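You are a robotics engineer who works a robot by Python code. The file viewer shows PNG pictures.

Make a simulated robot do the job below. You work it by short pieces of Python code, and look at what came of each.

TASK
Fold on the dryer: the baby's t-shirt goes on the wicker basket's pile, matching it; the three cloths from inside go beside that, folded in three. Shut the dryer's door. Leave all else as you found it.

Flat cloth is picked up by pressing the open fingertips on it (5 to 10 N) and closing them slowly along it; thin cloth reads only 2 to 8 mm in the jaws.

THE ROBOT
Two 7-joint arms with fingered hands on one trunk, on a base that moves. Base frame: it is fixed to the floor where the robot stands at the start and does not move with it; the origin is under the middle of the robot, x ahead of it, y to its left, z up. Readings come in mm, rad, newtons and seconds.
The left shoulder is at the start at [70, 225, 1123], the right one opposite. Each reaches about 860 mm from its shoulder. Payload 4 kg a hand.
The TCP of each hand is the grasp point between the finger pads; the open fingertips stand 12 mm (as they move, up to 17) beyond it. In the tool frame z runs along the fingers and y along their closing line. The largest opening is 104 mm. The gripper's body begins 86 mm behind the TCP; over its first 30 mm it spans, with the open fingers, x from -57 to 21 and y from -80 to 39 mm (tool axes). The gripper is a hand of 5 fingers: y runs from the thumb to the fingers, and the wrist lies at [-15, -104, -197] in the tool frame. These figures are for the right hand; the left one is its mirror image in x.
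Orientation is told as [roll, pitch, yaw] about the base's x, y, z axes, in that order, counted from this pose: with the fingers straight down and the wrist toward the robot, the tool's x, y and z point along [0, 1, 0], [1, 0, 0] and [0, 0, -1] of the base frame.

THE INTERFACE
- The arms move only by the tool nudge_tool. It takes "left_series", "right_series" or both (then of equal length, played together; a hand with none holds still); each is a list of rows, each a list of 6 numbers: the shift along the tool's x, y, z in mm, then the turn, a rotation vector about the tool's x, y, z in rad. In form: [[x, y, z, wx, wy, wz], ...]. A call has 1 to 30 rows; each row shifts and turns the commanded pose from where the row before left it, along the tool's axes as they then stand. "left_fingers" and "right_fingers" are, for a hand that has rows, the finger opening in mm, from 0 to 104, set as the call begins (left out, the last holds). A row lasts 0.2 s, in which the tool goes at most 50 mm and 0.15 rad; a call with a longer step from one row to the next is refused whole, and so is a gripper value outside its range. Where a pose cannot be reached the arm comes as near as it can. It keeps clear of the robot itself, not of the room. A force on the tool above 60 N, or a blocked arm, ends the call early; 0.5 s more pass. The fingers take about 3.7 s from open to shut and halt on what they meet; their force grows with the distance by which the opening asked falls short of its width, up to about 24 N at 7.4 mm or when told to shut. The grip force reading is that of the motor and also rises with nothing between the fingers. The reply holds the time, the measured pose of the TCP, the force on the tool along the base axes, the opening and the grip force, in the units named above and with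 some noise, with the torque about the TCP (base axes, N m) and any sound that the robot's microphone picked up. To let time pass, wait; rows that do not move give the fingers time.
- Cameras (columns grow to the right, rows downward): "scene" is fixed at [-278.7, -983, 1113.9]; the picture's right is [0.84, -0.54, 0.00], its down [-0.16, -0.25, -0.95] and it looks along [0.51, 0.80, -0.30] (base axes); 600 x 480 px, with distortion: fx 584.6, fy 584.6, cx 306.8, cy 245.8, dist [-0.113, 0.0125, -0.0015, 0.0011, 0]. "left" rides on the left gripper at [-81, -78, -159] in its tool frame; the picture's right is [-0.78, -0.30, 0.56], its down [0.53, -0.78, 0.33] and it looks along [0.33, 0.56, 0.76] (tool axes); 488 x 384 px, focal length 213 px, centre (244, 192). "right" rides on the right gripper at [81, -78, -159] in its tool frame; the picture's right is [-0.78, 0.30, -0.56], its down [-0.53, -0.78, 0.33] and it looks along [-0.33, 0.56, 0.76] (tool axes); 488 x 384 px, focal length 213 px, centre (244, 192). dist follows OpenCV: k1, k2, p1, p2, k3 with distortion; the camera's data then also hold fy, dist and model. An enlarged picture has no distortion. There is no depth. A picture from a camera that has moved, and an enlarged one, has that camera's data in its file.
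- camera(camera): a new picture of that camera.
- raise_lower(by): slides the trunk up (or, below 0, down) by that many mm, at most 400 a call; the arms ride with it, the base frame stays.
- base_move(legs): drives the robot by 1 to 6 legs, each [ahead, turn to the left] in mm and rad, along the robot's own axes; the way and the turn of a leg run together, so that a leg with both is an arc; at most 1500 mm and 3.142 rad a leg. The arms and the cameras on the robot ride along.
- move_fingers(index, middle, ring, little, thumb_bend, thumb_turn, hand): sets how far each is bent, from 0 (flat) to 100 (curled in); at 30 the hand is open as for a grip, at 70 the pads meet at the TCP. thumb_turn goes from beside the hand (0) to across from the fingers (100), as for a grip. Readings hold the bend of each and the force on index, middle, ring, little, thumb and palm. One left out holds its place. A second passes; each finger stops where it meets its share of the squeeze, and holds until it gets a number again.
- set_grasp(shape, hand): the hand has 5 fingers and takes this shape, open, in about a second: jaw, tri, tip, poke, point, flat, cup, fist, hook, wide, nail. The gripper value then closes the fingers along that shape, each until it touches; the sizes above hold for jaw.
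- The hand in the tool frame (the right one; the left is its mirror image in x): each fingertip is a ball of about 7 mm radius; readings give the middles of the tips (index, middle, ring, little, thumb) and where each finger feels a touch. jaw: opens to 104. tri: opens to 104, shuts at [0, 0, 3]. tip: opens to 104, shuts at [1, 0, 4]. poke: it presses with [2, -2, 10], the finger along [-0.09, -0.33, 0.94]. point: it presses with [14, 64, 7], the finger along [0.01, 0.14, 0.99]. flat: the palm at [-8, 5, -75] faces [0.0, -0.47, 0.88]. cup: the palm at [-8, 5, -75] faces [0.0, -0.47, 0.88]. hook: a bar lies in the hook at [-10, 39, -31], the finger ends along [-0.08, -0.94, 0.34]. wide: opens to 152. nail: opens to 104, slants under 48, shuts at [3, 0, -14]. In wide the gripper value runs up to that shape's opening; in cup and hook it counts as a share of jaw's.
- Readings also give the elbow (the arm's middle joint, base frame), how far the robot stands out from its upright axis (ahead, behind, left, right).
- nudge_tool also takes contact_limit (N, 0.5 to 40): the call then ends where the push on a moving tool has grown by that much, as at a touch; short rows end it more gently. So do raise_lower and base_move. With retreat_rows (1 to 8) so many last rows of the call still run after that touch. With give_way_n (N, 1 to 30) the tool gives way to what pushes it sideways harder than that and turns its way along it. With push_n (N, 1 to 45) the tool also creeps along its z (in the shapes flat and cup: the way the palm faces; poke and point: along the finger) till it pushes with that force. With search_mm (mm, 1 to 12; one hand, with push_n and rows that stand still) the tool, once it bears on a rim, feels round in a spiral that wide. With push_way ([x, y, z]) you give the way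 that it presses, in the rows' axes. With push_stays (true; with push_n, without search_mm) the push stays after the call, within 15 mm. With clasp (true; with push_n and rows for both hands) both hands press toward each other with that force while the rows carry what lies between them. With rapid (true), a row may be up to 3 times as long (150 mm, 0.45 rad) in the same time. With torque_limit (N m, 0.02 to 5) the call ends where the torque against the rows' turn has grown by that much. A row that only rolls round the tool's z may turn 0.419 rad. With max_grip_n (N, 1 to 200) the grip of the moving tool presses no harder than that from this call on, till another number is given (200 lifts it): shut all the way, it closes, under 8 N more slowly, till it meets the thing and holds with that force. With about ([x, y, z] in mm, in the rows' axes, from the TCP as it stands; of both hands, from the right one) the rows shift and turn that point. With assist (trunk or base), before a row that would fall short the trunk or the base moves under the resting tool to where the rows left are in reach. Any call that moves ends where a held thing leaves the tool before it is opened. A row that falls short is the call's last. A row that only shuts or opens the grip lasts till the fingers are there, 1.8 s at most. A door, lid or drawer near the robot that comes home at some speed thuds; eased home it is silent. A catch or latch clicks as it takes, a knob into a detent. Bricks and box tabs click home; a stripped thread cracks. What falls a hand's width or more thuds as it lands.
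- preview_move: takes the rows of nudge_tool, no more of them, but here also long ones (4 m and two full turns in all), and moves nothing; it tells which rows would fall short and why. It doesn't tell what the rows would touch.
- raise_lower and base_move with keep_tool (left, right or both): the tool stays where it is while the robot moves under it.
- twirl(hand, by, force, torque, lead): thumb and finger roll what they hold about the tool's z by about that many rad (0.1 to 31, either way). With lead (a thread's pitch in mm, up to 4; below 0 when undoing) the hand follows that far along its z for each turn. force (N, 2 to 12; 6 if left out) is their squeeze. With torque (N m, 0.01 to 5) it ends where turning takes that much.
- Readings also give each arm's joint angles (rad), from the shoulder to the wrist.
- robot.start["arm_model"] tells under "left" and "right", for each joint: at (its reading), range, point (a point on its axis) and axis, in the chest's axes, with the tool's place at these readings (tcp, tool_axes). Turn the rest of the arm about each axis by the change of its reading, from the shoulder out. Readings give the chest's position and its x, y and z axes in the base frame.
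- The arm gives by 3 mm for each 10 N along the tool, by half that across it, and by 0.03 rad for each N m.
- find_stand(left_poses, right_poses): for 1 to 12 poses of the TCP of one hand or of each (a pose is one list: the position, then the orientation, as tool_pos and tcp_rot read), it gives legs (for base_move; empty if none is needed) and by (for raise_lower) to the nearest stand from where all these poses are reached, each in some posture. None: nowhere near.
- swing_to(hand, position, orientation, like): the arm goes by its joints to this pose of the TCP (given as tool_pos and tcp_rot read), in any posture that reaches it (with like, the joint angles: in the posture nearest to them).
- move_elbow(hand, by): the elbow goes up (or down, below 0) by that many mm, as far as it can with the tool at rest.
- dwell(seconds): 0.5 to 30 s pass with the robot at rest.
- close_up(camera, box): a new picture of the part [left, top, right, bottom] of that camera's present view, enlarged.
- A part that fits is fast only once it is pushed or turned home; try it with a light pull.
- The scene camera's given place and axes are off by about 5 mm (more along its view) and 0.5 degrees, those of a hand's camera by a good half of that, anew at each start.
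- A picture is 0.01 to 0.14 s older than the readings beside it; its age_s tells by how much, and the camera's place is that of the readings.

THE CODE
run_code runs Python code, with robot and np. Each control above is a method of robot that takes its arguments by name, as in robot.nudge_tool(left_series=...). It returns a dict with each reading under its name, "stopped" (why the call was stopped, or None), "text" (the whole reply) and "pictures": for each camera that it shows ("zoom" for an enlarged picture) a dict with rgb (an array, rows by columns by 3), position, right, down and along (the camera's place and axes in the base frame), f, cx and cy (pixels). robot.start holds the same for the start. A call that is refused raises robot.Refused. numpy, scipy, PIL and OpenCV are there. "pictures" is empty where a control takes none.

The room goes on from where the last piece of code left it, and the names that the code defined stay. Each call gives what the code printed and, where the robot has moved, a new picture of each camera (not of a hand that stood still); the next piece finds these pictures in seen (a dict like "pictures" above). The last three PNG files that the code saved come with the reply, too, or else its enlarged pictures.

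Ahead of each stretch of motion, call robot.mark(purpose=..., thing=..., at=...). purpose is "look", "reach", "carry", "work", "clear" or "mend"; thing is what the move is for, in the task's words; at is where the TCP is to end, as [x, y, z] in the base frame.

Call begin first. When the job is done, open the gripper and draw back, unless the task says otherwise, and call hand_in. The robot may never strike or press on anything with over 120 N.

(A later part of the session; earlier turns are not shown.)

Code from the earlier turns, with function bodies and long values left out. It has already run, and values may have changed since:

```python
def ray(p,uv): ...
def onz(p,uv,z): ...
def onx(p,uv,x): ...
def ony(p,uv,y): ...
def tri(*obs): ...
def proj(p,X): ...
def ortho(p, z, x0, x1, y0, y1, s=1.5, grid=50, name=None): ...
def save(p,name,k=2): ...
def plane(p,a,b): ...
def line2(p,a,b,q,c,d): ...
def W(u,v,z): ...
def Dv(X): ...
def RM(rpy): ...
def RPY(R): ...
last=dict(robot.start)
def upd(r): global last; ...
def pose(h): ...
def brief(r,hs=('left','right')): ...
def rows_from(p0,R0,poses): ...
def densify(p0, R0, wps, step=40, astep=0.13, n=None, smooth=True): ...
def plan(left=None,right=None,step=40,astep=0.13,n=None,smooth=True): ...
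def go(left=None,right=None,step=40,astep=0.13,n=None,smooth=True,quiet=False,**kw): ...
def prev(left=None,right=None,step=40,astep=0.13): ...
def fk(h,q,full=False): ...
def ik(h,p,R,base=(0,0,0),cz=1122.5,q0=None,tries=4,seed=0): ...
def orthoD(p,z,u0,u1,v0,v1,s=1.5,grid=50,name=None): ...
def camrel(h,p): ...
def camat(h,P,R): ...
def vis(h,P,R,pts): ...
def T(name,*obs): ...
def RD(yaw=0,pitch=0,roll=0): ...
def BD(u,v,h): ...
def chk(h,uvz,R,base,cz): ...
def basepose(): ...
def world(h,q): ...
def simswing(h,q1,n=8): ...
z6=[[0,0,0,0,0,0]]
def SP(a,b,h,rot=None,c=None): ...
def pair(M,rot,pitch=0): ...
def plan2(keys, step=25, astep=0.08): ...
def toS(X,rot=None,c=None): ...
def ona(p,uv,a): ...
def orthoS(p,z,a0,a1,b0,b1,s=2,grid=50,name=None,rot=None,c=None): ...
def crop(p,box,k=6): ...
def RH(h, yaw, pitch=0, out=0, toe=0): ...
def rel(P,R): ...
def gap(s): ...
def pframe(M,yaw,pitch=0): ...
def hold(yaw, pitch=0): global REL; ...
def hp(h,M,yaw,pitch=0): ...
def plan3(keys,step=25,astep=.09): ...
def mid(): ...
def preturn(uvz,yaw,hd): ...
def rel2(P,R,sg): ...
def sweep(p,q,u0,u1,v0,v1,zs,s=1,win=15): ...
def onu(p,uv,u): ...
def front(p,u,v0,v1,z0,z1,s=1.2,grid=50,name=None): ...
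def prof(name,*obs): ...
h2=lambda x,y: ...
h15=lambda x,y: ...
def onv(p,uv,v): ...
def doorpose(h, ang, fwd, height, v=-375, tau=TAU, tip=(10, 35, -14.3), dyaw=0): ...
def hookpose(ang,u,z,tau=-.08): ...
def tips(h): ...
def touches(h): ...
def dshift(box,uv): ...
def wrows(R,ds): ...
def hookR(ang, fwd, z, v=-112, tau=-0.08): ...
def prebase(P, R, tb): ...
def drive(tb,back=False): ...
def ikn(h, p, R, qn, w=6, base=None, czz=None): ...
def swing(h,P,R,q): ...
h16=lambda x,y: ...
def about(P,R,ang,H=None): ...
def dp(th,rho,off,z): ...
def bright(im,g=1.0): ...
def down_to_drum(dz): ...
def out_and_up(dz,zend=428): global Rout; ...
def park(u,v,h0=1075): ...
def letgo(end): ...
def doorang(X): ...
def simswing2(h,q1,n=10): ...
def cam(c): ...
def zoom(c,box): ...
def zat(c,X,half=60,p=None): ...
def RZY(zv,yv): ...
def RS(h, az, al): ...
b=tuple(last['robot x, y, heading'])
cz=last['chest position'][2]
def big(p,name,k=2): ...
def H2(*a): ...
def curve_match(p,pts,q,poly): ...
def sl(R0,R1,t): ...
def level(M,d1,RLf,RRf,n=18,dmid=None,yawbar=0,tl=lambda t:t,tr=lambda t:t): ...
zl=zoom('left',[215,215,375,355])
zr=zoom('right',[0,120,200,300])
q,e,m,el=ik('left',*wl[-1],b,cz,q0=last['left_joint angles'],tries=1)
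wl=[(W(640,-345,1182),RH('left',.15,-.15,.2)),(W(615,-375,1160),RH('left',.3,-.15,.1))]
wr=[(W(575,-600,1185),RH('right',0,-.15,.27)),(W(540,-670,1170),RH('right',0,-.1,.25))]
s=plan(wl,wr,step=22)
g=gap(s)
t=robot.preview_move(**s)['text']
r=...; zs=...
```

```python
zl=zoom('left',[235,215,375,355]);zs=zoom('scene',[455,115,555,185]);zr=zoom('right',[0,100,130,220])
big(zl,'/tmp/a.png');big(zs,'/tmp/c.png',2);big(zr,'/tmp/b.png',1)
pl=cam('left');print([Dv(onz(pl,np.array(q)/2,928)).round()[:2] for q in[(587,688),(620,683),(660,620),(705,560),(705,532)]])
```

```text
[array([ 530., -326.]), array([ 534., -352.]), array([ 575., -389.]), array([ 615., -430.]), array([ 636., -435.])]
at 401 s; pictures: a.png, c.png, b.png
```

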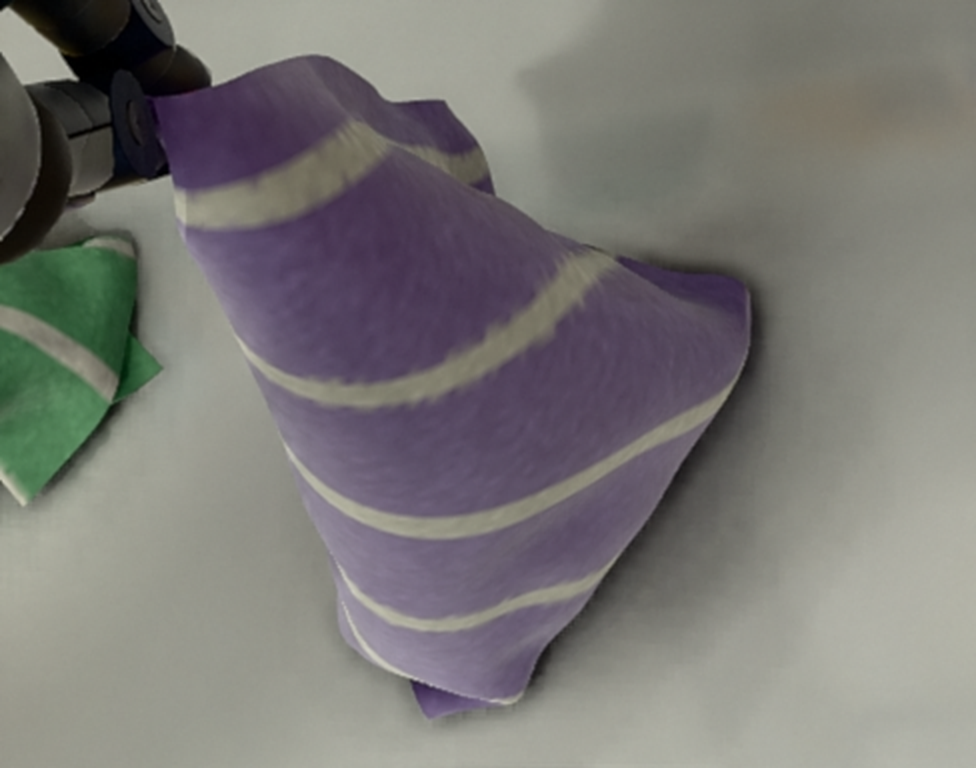

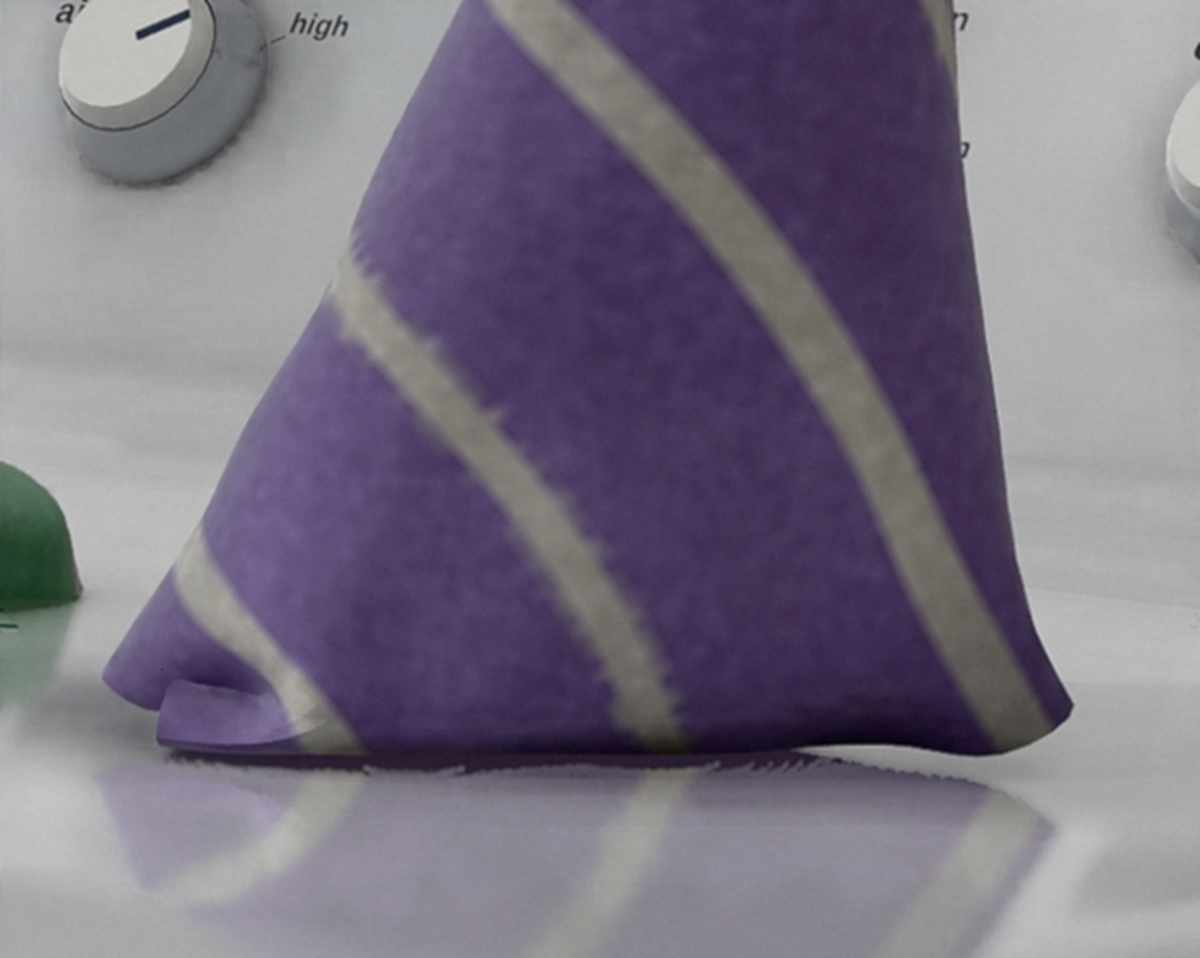

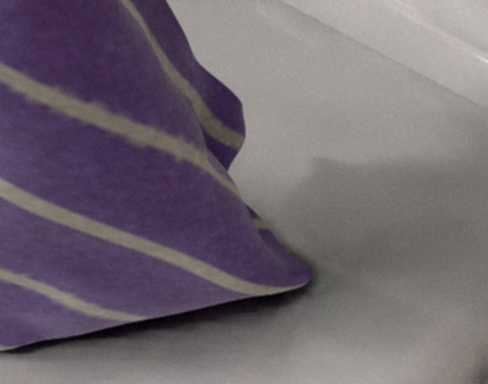

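```python
RLa=RH('left',.3,-.15,.1)
wl=[(W(655,-320,1165),RLa),(W(665,-285,1165),RLa),(W(625,-315,1155),RLa),(W(565,-375,1110),RH('left',.3,-.15,.05)),(W(525,-415,1065),RH('left',.3,-.12,0))]
s=plan(wl,[pose('right')],step=22);g=gap(s);print(len(s['left_series']),g.min());t=robot.preview_move(**s)['text'];print(t[:60])
if g.min()>10 and t.startswith('every'):
    r=upd(robot.nudge_tool(left_series=s['left_series']));brief(r,['left']);print(last['left_fingertips'])
    zs=zoom('scene',[420,40,600,190]);big(zs,'/tmp/c.png',1)
    big(cam('left'),'/tmp/a.png');big(cam('right'),'/tmp/b.png')
```

```text
15 96.0
every row is in reach
left fingertips at the last pose, as n
t 405.0 stopped None
left [ 592.9 -310.9 1064.9] D [ 524.8 -415.7 1064.9] [ 0.005 -0.122  0.484] F [0.6, 3.5, 1.0] open 0.0 grip 24.2 ff [0.0, 0.0, 0.1, 0.0, 0.1, 0.0] elb [378.0, -64.0, 1212.0]
[[-3.4, 0.4, 2.9], [9.7, -3.2, -57.7], [25.8, -3.9, -65.5], [36.7, -5.3, -70.6], [6.2, -3.9, 3.0]]
at 405 s; pictures: scene, left, c.png, a.png, b.png
```

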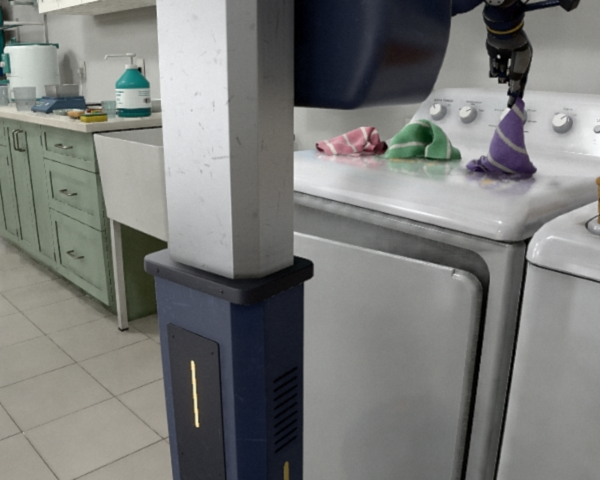

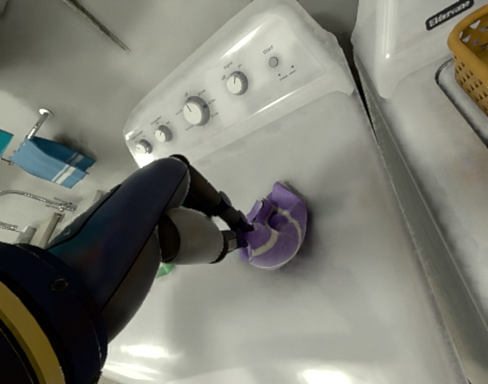

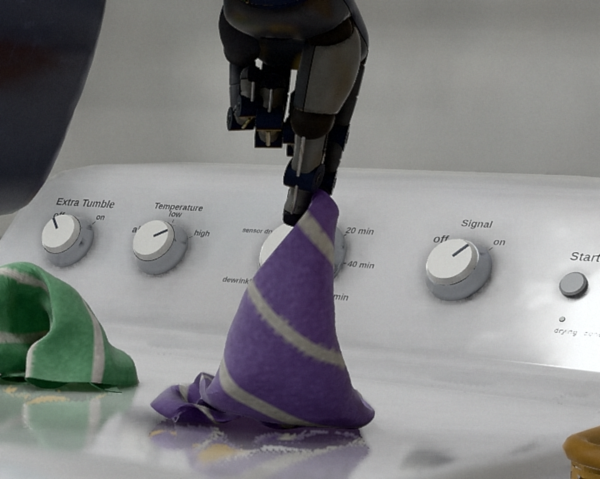

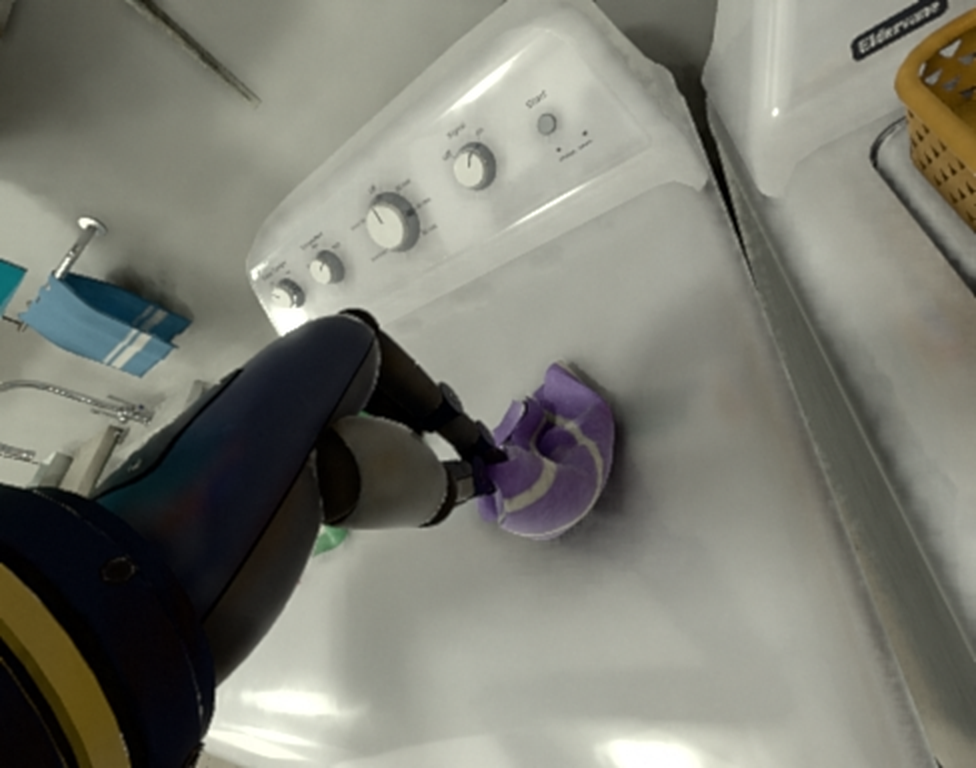

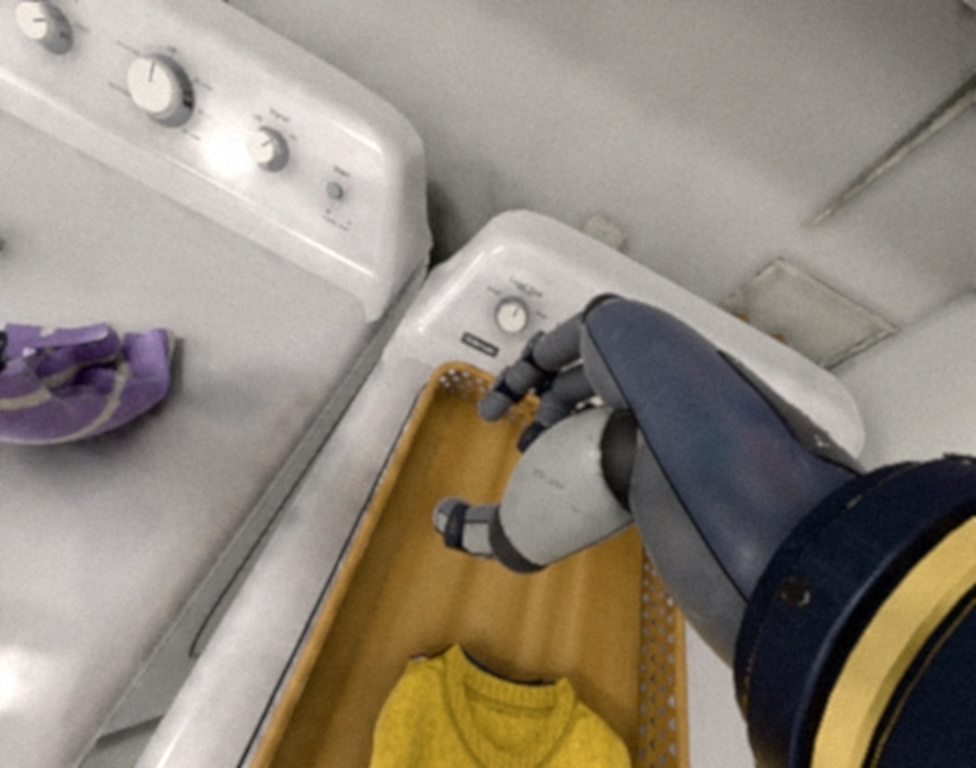

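```python
robot.mark(purpose='mend',thing='purple cloth',at=W(560,-385,1255).tolist())
r=upd(robot.set_grasp(shape='tri',hand='right'));print(last['right_fingertips'],last['right_opening'])
wl=[(W(545,-400,1160),RH('left',.3,-.15,0)),(W(560,-385,1258),RH('left',.3,-.2,0))]
wr=[(W(490,-610,1150),RZY([.45,.1,-.9],[.75,-.65,.3])),(W(460,-490,1120),RS('right',.4,1.1))]
s=plan(wl,wr,step=25,astep=.1);g=gap(s);print(len(s['left_series']),g);t=robot.preview_move(**s)['text'];print(t[:60])
for h,w in(('left',wl),('right',wr)):
    q,e,m,el=ik(h,*w[-1],b,cz,q0=last[h+'_joint angles'],tries=1);print(round(e,1),round(m,2),q.round(2),Dv(el).round())
```

```text
[[7.9, 54.6, 4.1], [-8.8, 53.7, 4.2], [-26.0, -6.0, -55.9], [-36.3, -8.8, -62.3], [-0.1, -59.4, 2.4]] 95.5
16 [ 75.  54.  36.  19.   7.   0.  -0.   8.  14.  21.  31.  43.  58.  74.  91. 110.]
right hand would fall short: row 6, 7, 8, 9, 10, 11, 12, 13,
0.0 0.49 [ 2.16  0.09 -1.71  1.56  1.31 -1.51  1.6 ] [ 306. -124. 1439.]
19.4 0.03 [ 0.12 -0.05 -0.7   2.48 -1.04 -1.74  1.78] [ 157. -585.  934.]
at 406 s; pictures: scene, right
```

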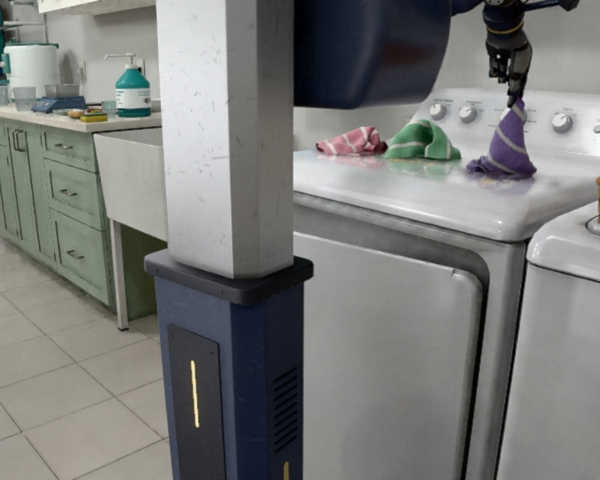

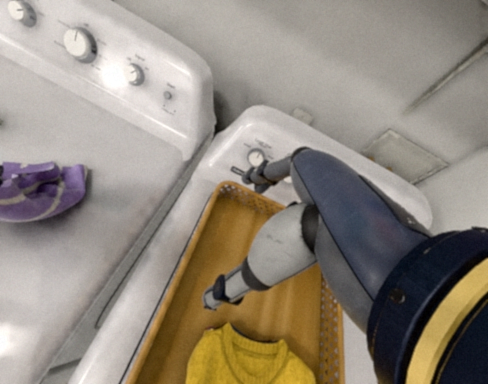

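```python
wl=[(W(560,-395,1170),RH('left',.3,-.15,0)),(W(600,-365,1258),RH('left',.3,-.2,0))]
wr=[(W(535,-620,1150),RZY([.40,.25,-.88],[.85,-.5,.3])),(W(515,-480,1115),RS('right',.7,1.05))]
s=plan(wl,wr,step=25,astep=.1);g=gap(s);print(len(s['left_series']),g);t=robot.preview_move(**s)['text'];print(t[:400])
for h,w in(('left',wl),('right',wr)):
    q,e,m,el=ik(h,*w[-1],b,cz,q0=last[h+'_joint angles'],tries=1);print(round(e,1),round(m,2),q.round(2),Dv(el).round())
```

```text
13 [ 74.  52.  32.  15.   2.  -1.   8.  21.  38.  57.  78. 100. 118.]
right hand would fall short: row 10, 11, 12 (row 10: joint 4 at its end (1 is at the shoulder); short by 20.0 mm and 0.105 rad; another posture of the arm reaches the last pose; with assist the robot looks for a place from which the rows are in reach)
left fingertips at the last pose, as now bent (base frame): [[658.0, -249.0, 1255.0], [640.0, -245.0, 1314.0], [630.0, -232.0, 1322.0], [622.0, -223
0.0 0.43 [ 1.99  0.11 -1.57  1.44  1.14 -1.58  1.45] [ 330. -113. 1393.]
6.5 0.03 [ 0.63  0.65 -0.86  2.48 -0.12 -1.81  2.31] [ 303. -782. 1047.]
at 408 s; pictures: scene
```

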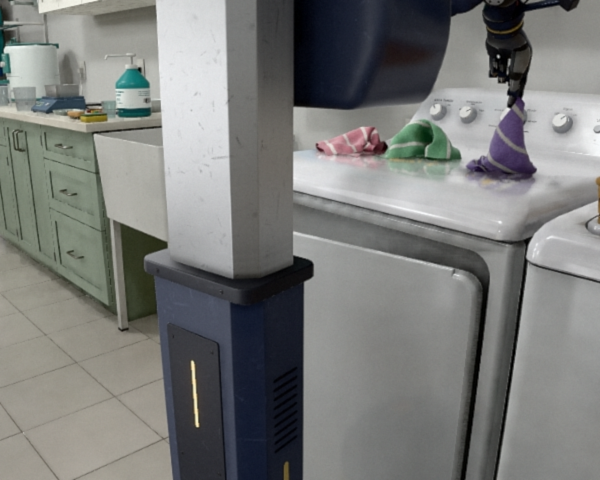

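```python
wl=[(W(570,-380,1175),RH('left',.3,-.15,0)),(W(620,-325,1260),RH('left',.3,-.2,0))]
wr=[(W(560,-610,1140),RZY([.40,.25,-.88],[.85,-.5,.3])),(W(535,-425,1100),RS('right',.7,1.05))]
s=plan(wl,wr,step=22,astep=.1);g=gap(s);print(len(s['left_series']),g);t=robot.preview_move(**s)['text'];print(t[:200])
if g.min()>10 and t.startswith('every'):
    r=upd(robot.nudge_tool(**s,right_fingers=22));brief(r);print(last['left_fingertips'],last['right_fingertips'])
    upd(robot.dwell(seconds=2))
    zs=zoom('scene',[420,0,600,180]);big(zs,'/tmp/c.png',2)
    big(cam('left'),'/tmp/a.png');big(cam('right'),'/tmp/b.png')
```

```text
15 [ 73.  51.  29.   9.  -9. -17. -11.   1.  17.  35.  53.  73.  93. 109. 126.]
every row is in reach
left fingertips at the last pose, as now bent (base frame): [[671.0, -205.0, 1257.0], [652.0, -202.0, 1316.0], [642.0, -189.0, 1324.0], [634.0, -179.0, 1328.0], [664.0, -199.0, 1
at 410 s; pictures: scene
```

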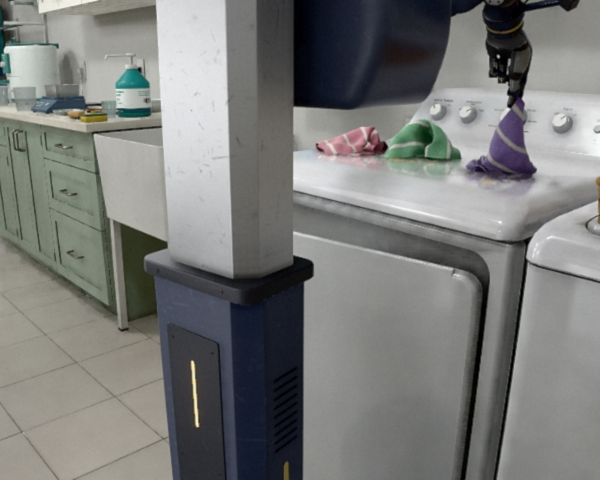

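```python
def stagger(s,h,k):
    o='left' if h=='right' else 'right'
    return {h+'_series':z6*k+list(s[h+'_series']),o+'_series':list(s[o+'_series'])+z6*k}
sl_=plan(wl,None,step=25)['left_series'];sr_=plan(None,wr,step=25,astep=.11)['right_series']
k=5;n=max(len(sl_),len(sr_)+k)
s={'left_series':list(sl_)+z6*(n-len(sl_)),'right_series':z6*k+list(sr_)+z6*(n-k-len(sr_))}
g=gap(s);print(len(s['left_series']),g);t=robot.preview_move(**s)['text'];print(t[:100])
if g.min()>10 and t.startswith('every'):
    r=upd(robot.nudge_tool(**s,right_fingers=22));brief(r);print(last['left_fingertips'],last['right_fingertips'])
    upd(robot.dwell(seconds=1.5))
    zs=zoom('scene',[420,0,600,180]);big(zs,'/tmp/c.png',2)
    big(cam('left'),'/tmp/a.png');big(cam('right'),'/tmp/b.png')
```

```text
18 [ 86.  79.  76.  77.  82.  76.  76.  82.  91. 103. 100.  99. 100. 103. 108. 116. 123. 126.]
every row is in reach
left fingertips at the last pose, as now bent (base frame): [[671.0, -206.0, 1
t 416.3 stopped None
left [ 668.8 -203.8 1259.9] D [ 619.3 -324.6 1259.9] [ 0.    -0.199  0.492] F [-0.7, 1.5, 2.0] open 0.0 grip 24.2 ff [0.1, 0.1, 0.0, 0.0, 0.0, 0.0] elb [352.0, -24.0, 1341.0]
right [ 604.4 -318.  1100.6] D [ 534.7 -424.8 1100.6] [ 1.051  0.    -0.686] F [3.2, -1.8, 2.7] open 22.3 grip 0.0 ff [0.1, 0.0, 0.1, 0.0, 0.0, 0.0] elb [538.0, -671.0, 1213.0]
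[[-3.4, 0.4, 2.9], [9.7, -3.2, -57.7], [25.8, -3.9, -65.5], [36.7, -5.3, -70.6], [5.5, -3.8, 2.9]] [[8.4, 18.2, 3.7], [-9.3, 18.5, 3.6], [-26.0, -6.0, -55.9], [-36.3, -8.3, -60.9], [0.8, -19.7, 2.9]]
at 419 s; pictures: scene, right, left, c.png, a.png, b.png
```

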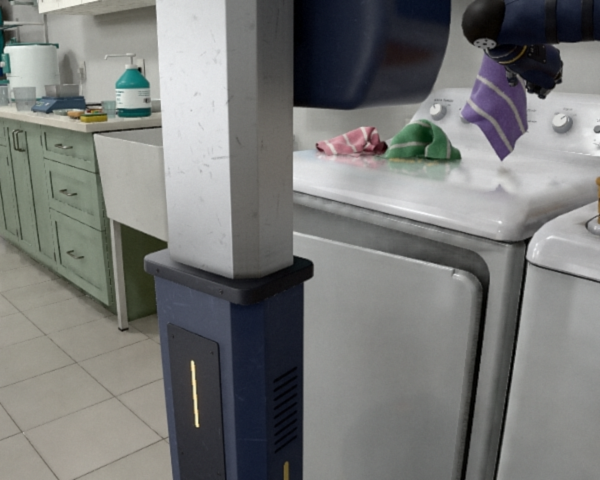

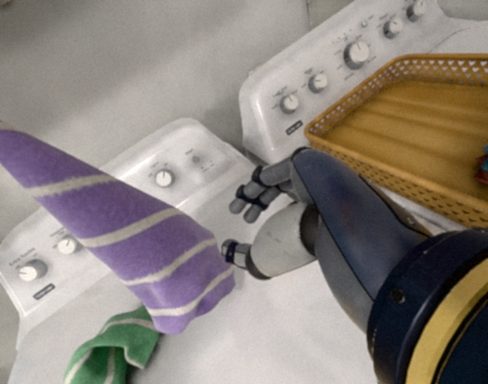

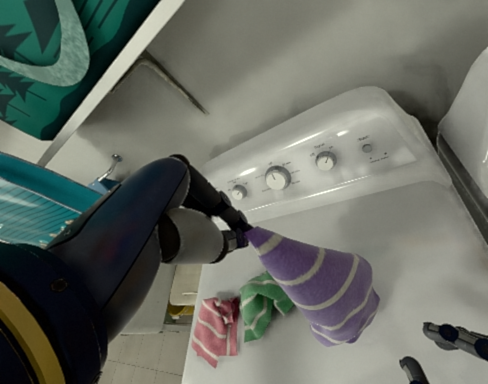

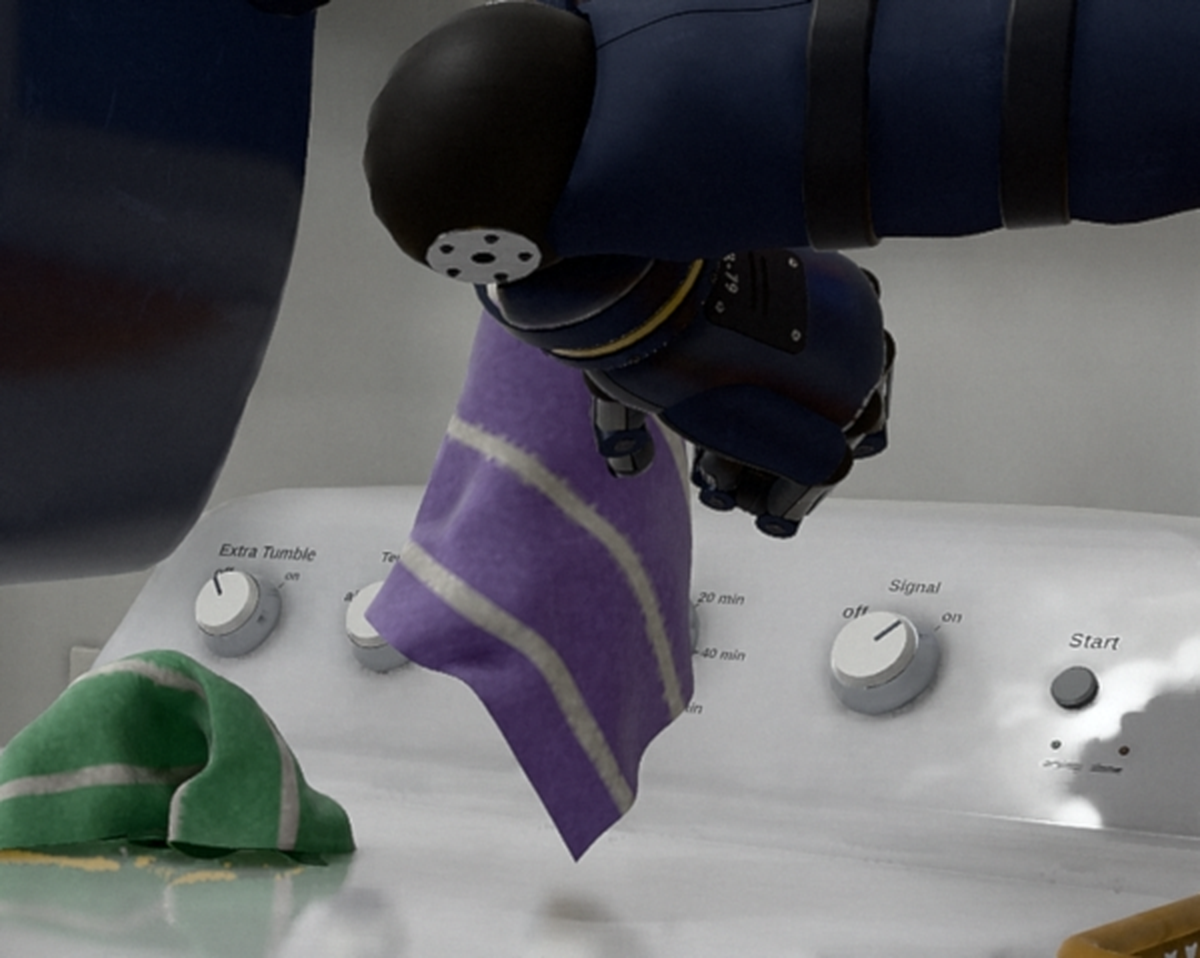

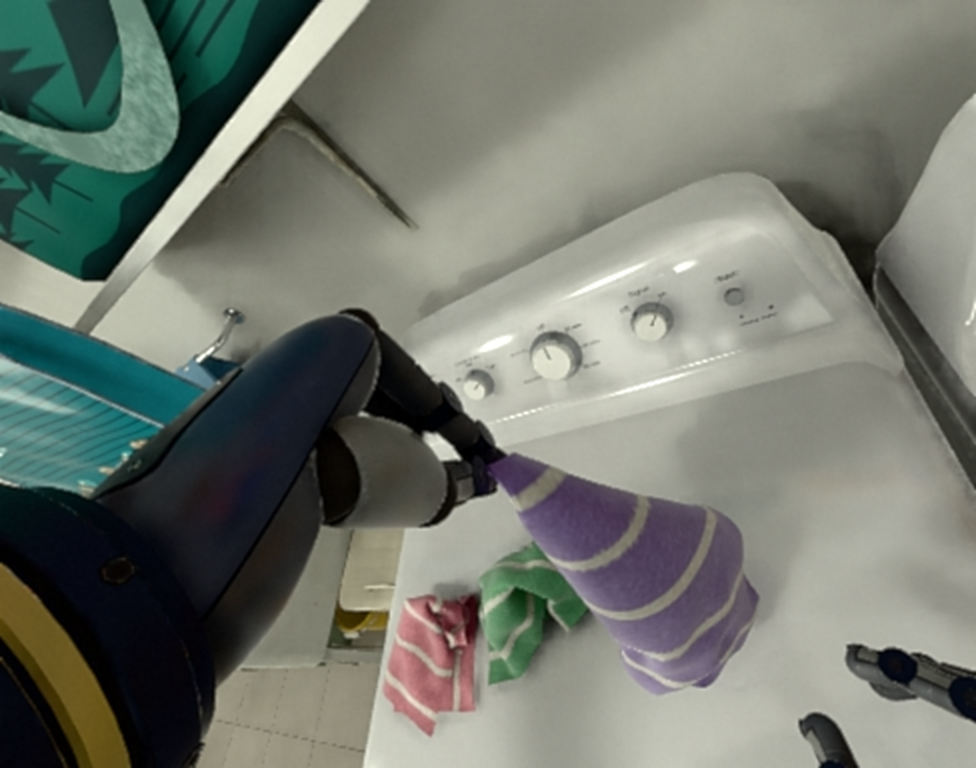

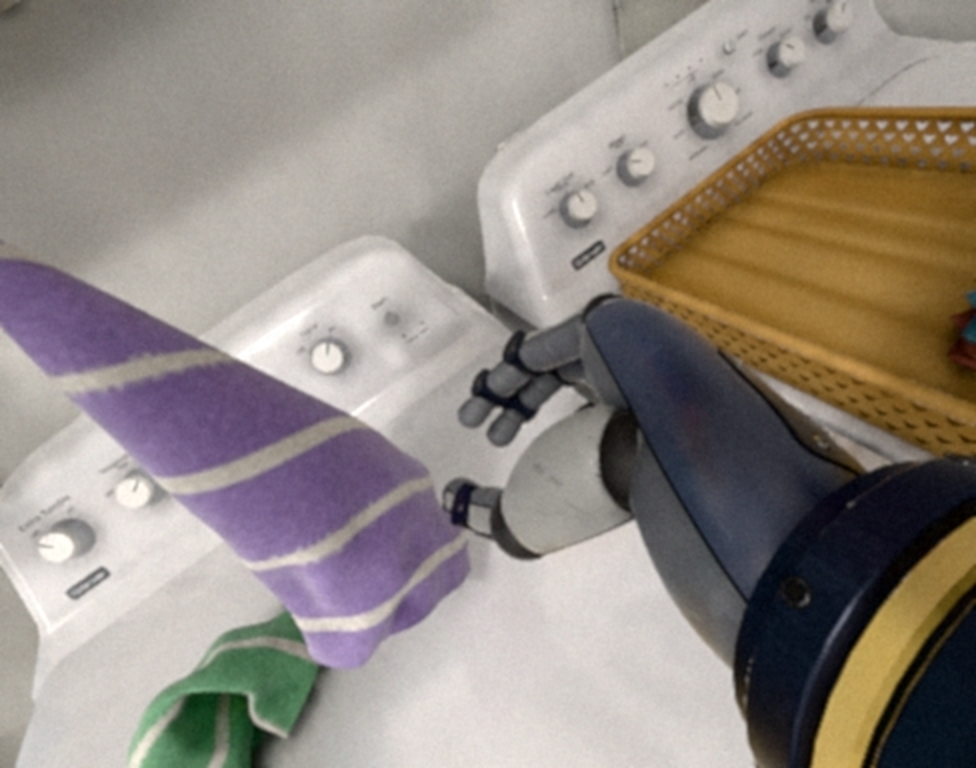

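```python
print(last['left_joint angles'],last['right_joint angles'],last["left joints allow a turn about the tool's z of"])
q=np.array(last['left_joint angles'])
for yaw in(-.3,-.8,-1.3,-1.7,-2.1,-2.5):
    q,e,m,el=ik('left',W(590,-340,1260),RH('left',yaw,-.2),b,cz,q0=q,tries=1);print('L',yaw,round(e,1),round(m,2),q.round(2),Dv(el).round())
q=np.array(last['right_joint angles'])
for az in(.7,1.0,1.3,1.6):
    q,e,m,el=ik('right',W(580,-380,1060),RS('right',az,1.05),b,cz,q0=q,tries=1);print('R',az,round(e,1),round(m,2),q.round(2),Dv(el).round())
pl=cam('left')
for uv in[(365/2,5/2),(95/2,325/2)]: print([Dv(onz(pl,uv,zz)).round() for zz in(1480,1500,1520)])
zs=zoom('scene',[455,60,555,170]);big(zs,'/tmp/c.png',1)
```

```text
[1.815, 0.182, -1.351, 1.435, 0.939, -1.677, 1.281] [1.422, 0.644, -1.703, 2.339, 0.208, -1.829, 3.009] [2.269, -1.222]
L -0.3 0.0 0.78 [ 1.87  0.4  -1.42  1.62  1.24 -1.23  0.85] [ 311.  -23. 1352.]
L -0.8 0.0 0.82 [ 1.7   0.42 -1.21  1.47  1.55 -1.15  0.13] [ 317.  -13. 1305.]
L -1.3 0.0 0.65 [ 1.64  0.3  -1.08  1.14  1.88 -1.35 -0.57] [ 337.  -47. 1289.]
L -1.7 0.0 0.35 [ 1.7   0.11 -1.09  0.71  2.08 -1.66 -1.08] [ 353. -107. 1312.]
L -2.1 20.0 0.03 [ 1.87 -0.15 -1.87  0.16  2.83 -1.98 -1.65] [ 352. -196. 1348.]
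L -2.5 65.0 0.03 [ 1.92 -0.07 -1.92  0.45  2.83 -1.98 -1.89] [ 347. -169. 1365.]
R 0.7 0.1 0.34 [ 0.73  0.41 -1.06  2.08 -0.25 -1.67  2.41] [ 336. -703. 1035.]
R 1.0 0.0 0.38 [ 0.45  0.39 -0.68  2.13 -0.1  -1.28  1.95] [ 272. -711.  987.]
R 1.3 0.0 0.43 [ 0.41  0.44 -0.5   2.08  0.32 -1.04  1.57] [ 261. -731.  988.]
R 1.6 0.0 0.58 [ 0.55  0.63 -0.59  1.93  0.85 -0.81  1.27] [ 291. -781. 1036.]
[array([-2568., -1617.,  1480.]), array([-3343., -1912.,  1500.]), array([-4119., -2207.,  1520.])]
[array([-3385., -8123.,  1480.]), array([ -4365., -10040.,   1500.]), array([ -5344., -11957.,   1520.])]
at 419 s; pictures: c.png
```

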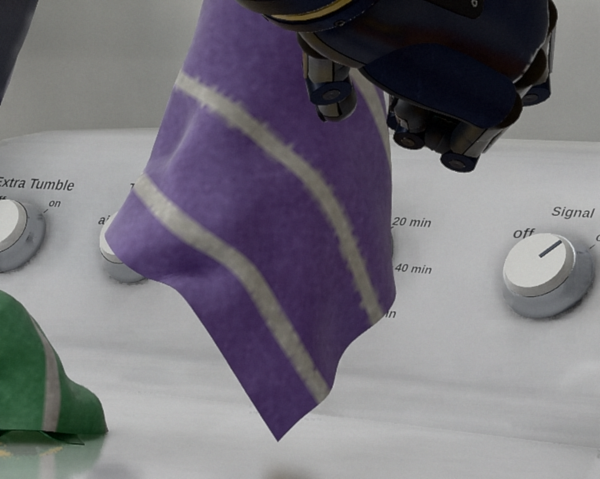

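```python
print('cam',Dv(pl['position']).round())
for nm,uv in[('bracket foot',(415,225)),('bracket corner',(290,118)),('bracket tip',(222,185)),('edge a low',(372,0)),('edge a top',(318,0)),('edge b low',(92,330)),('edge b top',(75,325))]:
    o,d=ray(pl,np.array(uv)/2) if isinstance(ray(pl,np.array(uv)/2),tuple) else (pl['position'],ray(pl,np.array(uv)/2))
    print(nm,Dv(np.ravel(d)).round(3),[Dv(onu(pl,np.array(uv)/2,uu)).round() for uu in(700,750,1010)])
ps=cam('scene')
print([Dv(onu(ps,(505,57),uu)).round() for uu in(990,1010,1030)])
X=T('foot',(pl,(415/2,225/2)),(seen['scene'] if False else ps,(505,57)))
```

```text
cam [ 541. -434. 1400.]
bracket foot [ 0.797  0.508 -0.326] [array([ 700., -332., 1335.]), array([ 750., -300., 1314.]), array([1010., -134., 1208.])]
bracket corner [ 0.829  0.558 -0.043] [array([ 700., -326., 1392.]), array([ 750., -293., 1389.]), array([1010., -118., 1375.])]
bracket tip [ 0.718  0.695 -0.027] [array([ 700., -279., 1394.]), array([ 750., -231., 1392.]), array([1010.,   21., 1382.])]
edge a low [ 0.939  0.342 -0.027] [array([ 700., -376., 1395.]), array([ 750., -357., 1394.]), array([1010., -263., 1386.])]
edge a top [0.913 0.407 0.028] [array([ 700., -363., 1405.]), array([ 750., -340., 1406.]), array([1010., -225., 1414.])]
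edge b low [ 0.446  0.895 -0.01 ] [array([ 700., -114., 1396.]), array([ 750.,  -14., 1395.]), array([1010.,  508., 1389.])]
edge b top [0.442 0.897 0.011] [array([ 700., -110., 1404.]), array([ 750.,   -9., 1405.]), array([1010.,  518., 1412.])]
[array([ 990., -130., 1142.]), array([1010., -119., 1142.]), array([1030., -108., 1142.])]
foot D [1163.2  -36.4 1144.9] [0.2, 0.2]
at 419 s; pictures: none, as the robot has not moved
```

```python
wl=[(W(585,-335,1260),RH('left',-1.75,-.2,0))]
wr=[(W(555,-470,1090),RS('right',1.25,1.05))]
s=plan(wl,wr,step=22,astep=.13);g=gap(s);print(len(s['left_series']),g);t=robot.preview_move(**s)['text'];print(t[:200])
if g.min()>10 and t.startswith('every'):
    robot.mark(purpose='reach',thing='purple cloth',at=W(580,-380,1050).tolist())
    r=upd(robot.nudge_tool(**s));brief(r);print(last['left_fingertips'],last['right_joint angles'],last['left_joint angles'])
    upd(robot.dwell(seconds=2))
    zs=zoom('scene',[420,0,600,180]);big(zs,'/tmp/c.png',2)
    big(cam('left'),'/tmp/a.png');big(cam('right'),'/tmp/b.png')
```

```text
16 [125. 118. 116. 118. 126. 137. 152. 169. 188. 191. 187. 182. 178. 174. 171. 169.]
every row is in reach
left fingertips at the last pose, as now bent (base frame): [[634.0, -221.0, 1257.0], [646.0, -206.0, 1316.0], [662.0, -203.0, 1324.0], [674.0, -201.0, 1329.0], [643.0, -217.0, 1
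t 422.6 stopped None
left [ 636.8 -219.7 1259.9] D [ 584.9 -334.3 1259.9] [-0.002 -0.206 -1.559] F [0.2, 0.1, 3.2] open 0.0 grip 24.8 ff [0.1, 0.0, 0.1, 0.0, 0.0, 0.0] elb [372.0, -47.0, 1298.0]
right [ 632.8 -358.6 1090.5] D [ 555.1 -470.  1090.5] [ 1.047 -0.002 -0.133] F [3.2, -0.1, 2.8] open 22.3 grip 0.2 ff [0.1, 0.0, 0.0, 0.0, 0.1, 0.0] elb [452.0, -825.0, 1218.0]
[[-3.5, -0.8, 2.8], [9.7, -3.2, -57.7], [25.8, -3.9, -65.5], [36.7, -5.3, -70.6], [7.1, -2.9, 3.5]] [1.288, 1.176, -1.56, 2.276, 0.227, -0.764, 2.538] [1.656, 0.086, -0.915, 0.696, 1.934, -1.752, -1.091]
at 426 s; pictures: scene, right, left, c.png, a.png, b.png
```

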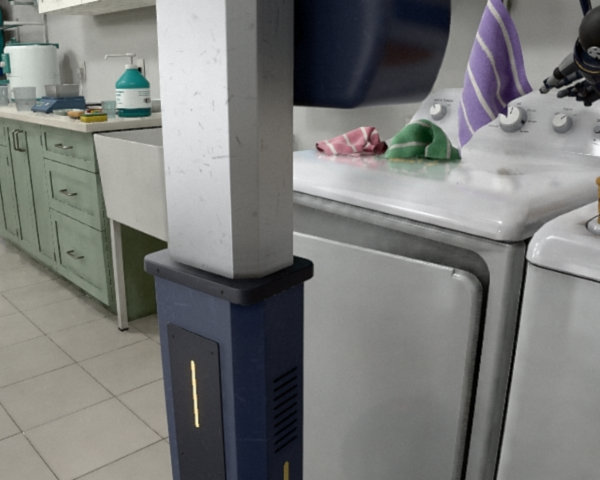

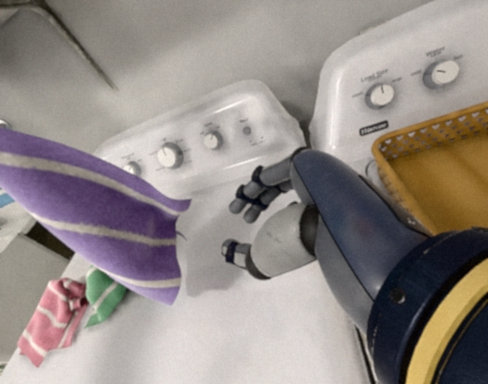

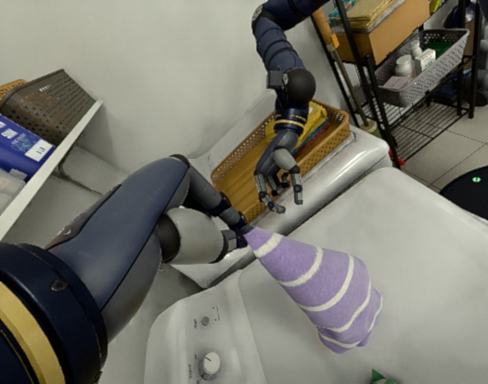

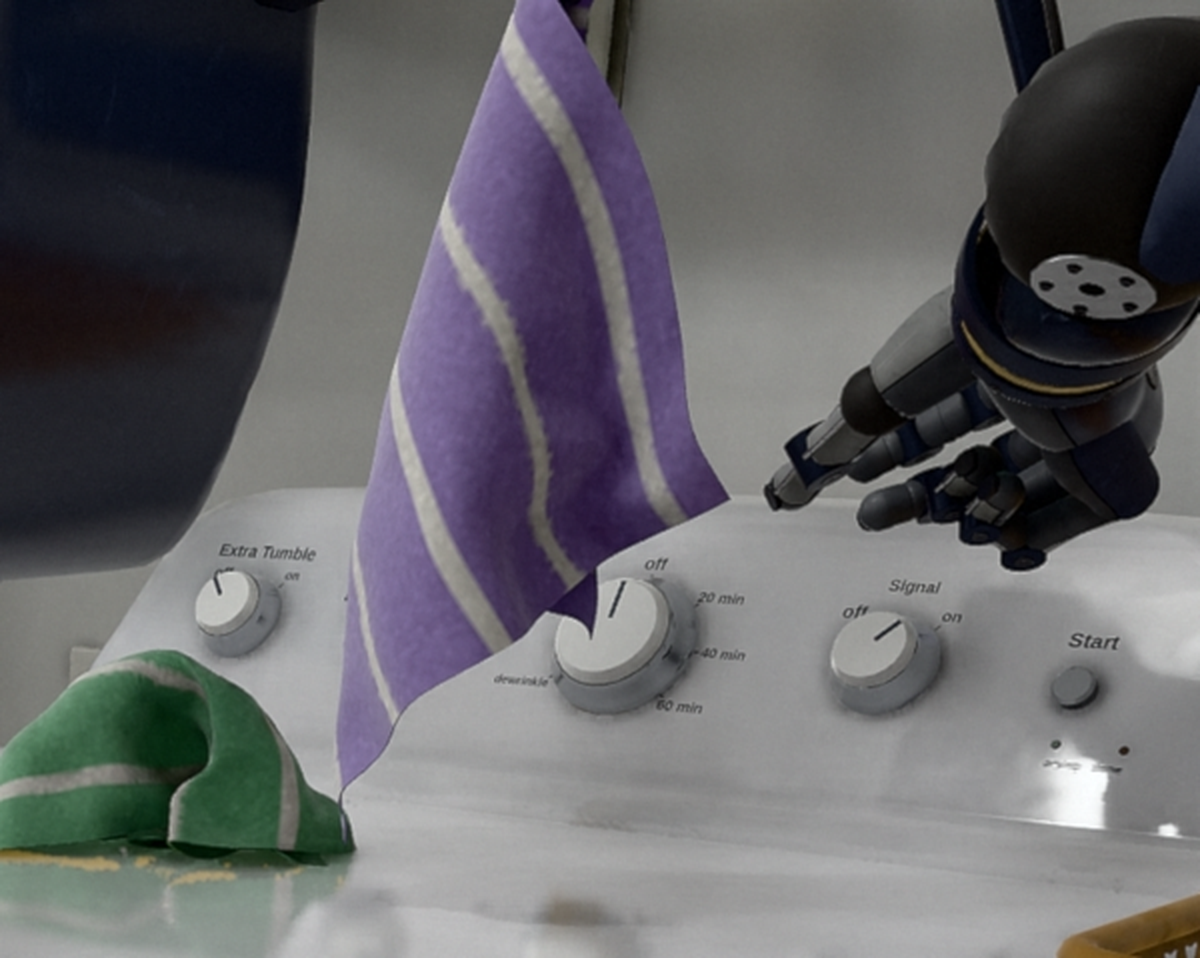

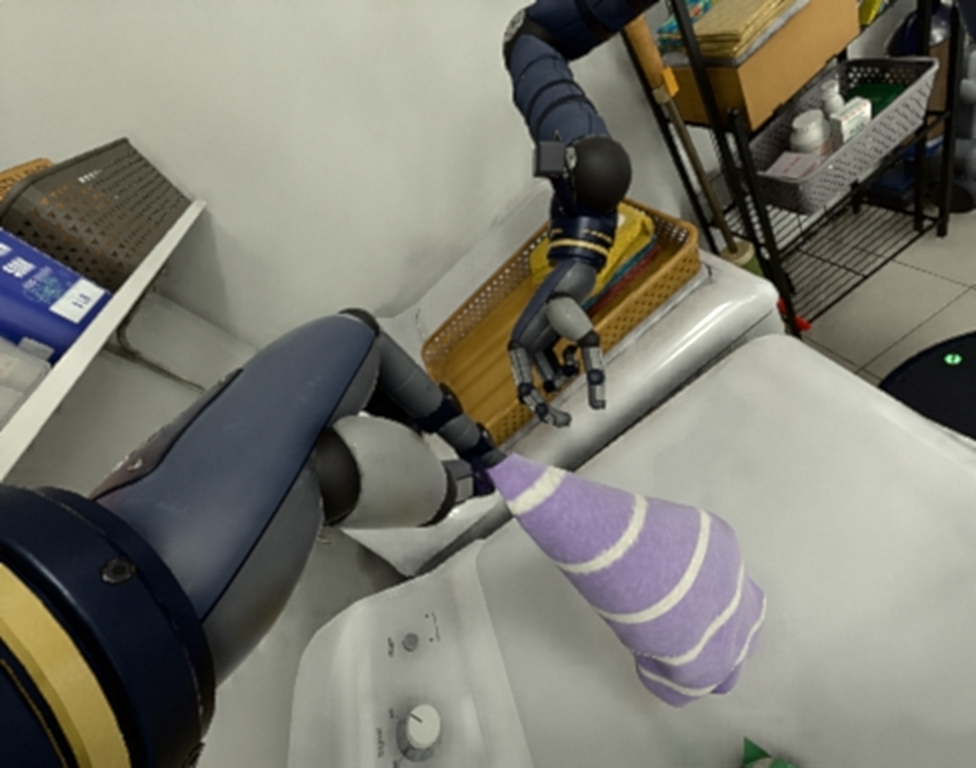

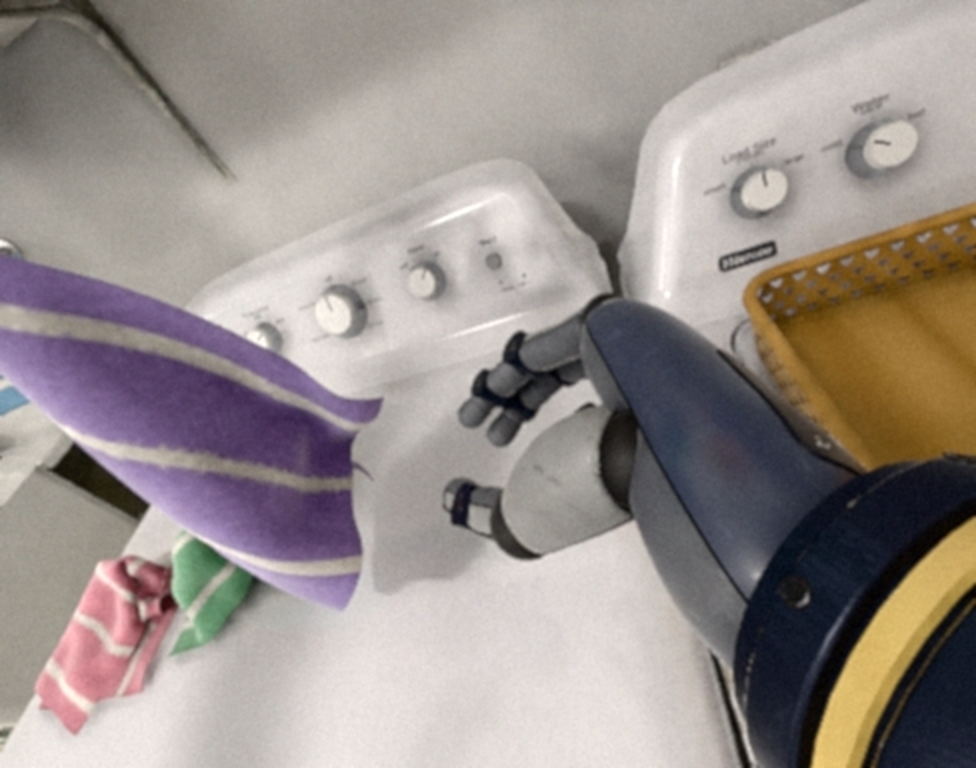

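```python
zr=zoom('right',[130,165,260,270]);zs=zoom('scene',[495,55,575,119]);big(zr,'/tmp/a.png');big(zs,'/tmp/b.png')
```

```text
at 426 s; pictures: a.png, b.png
```

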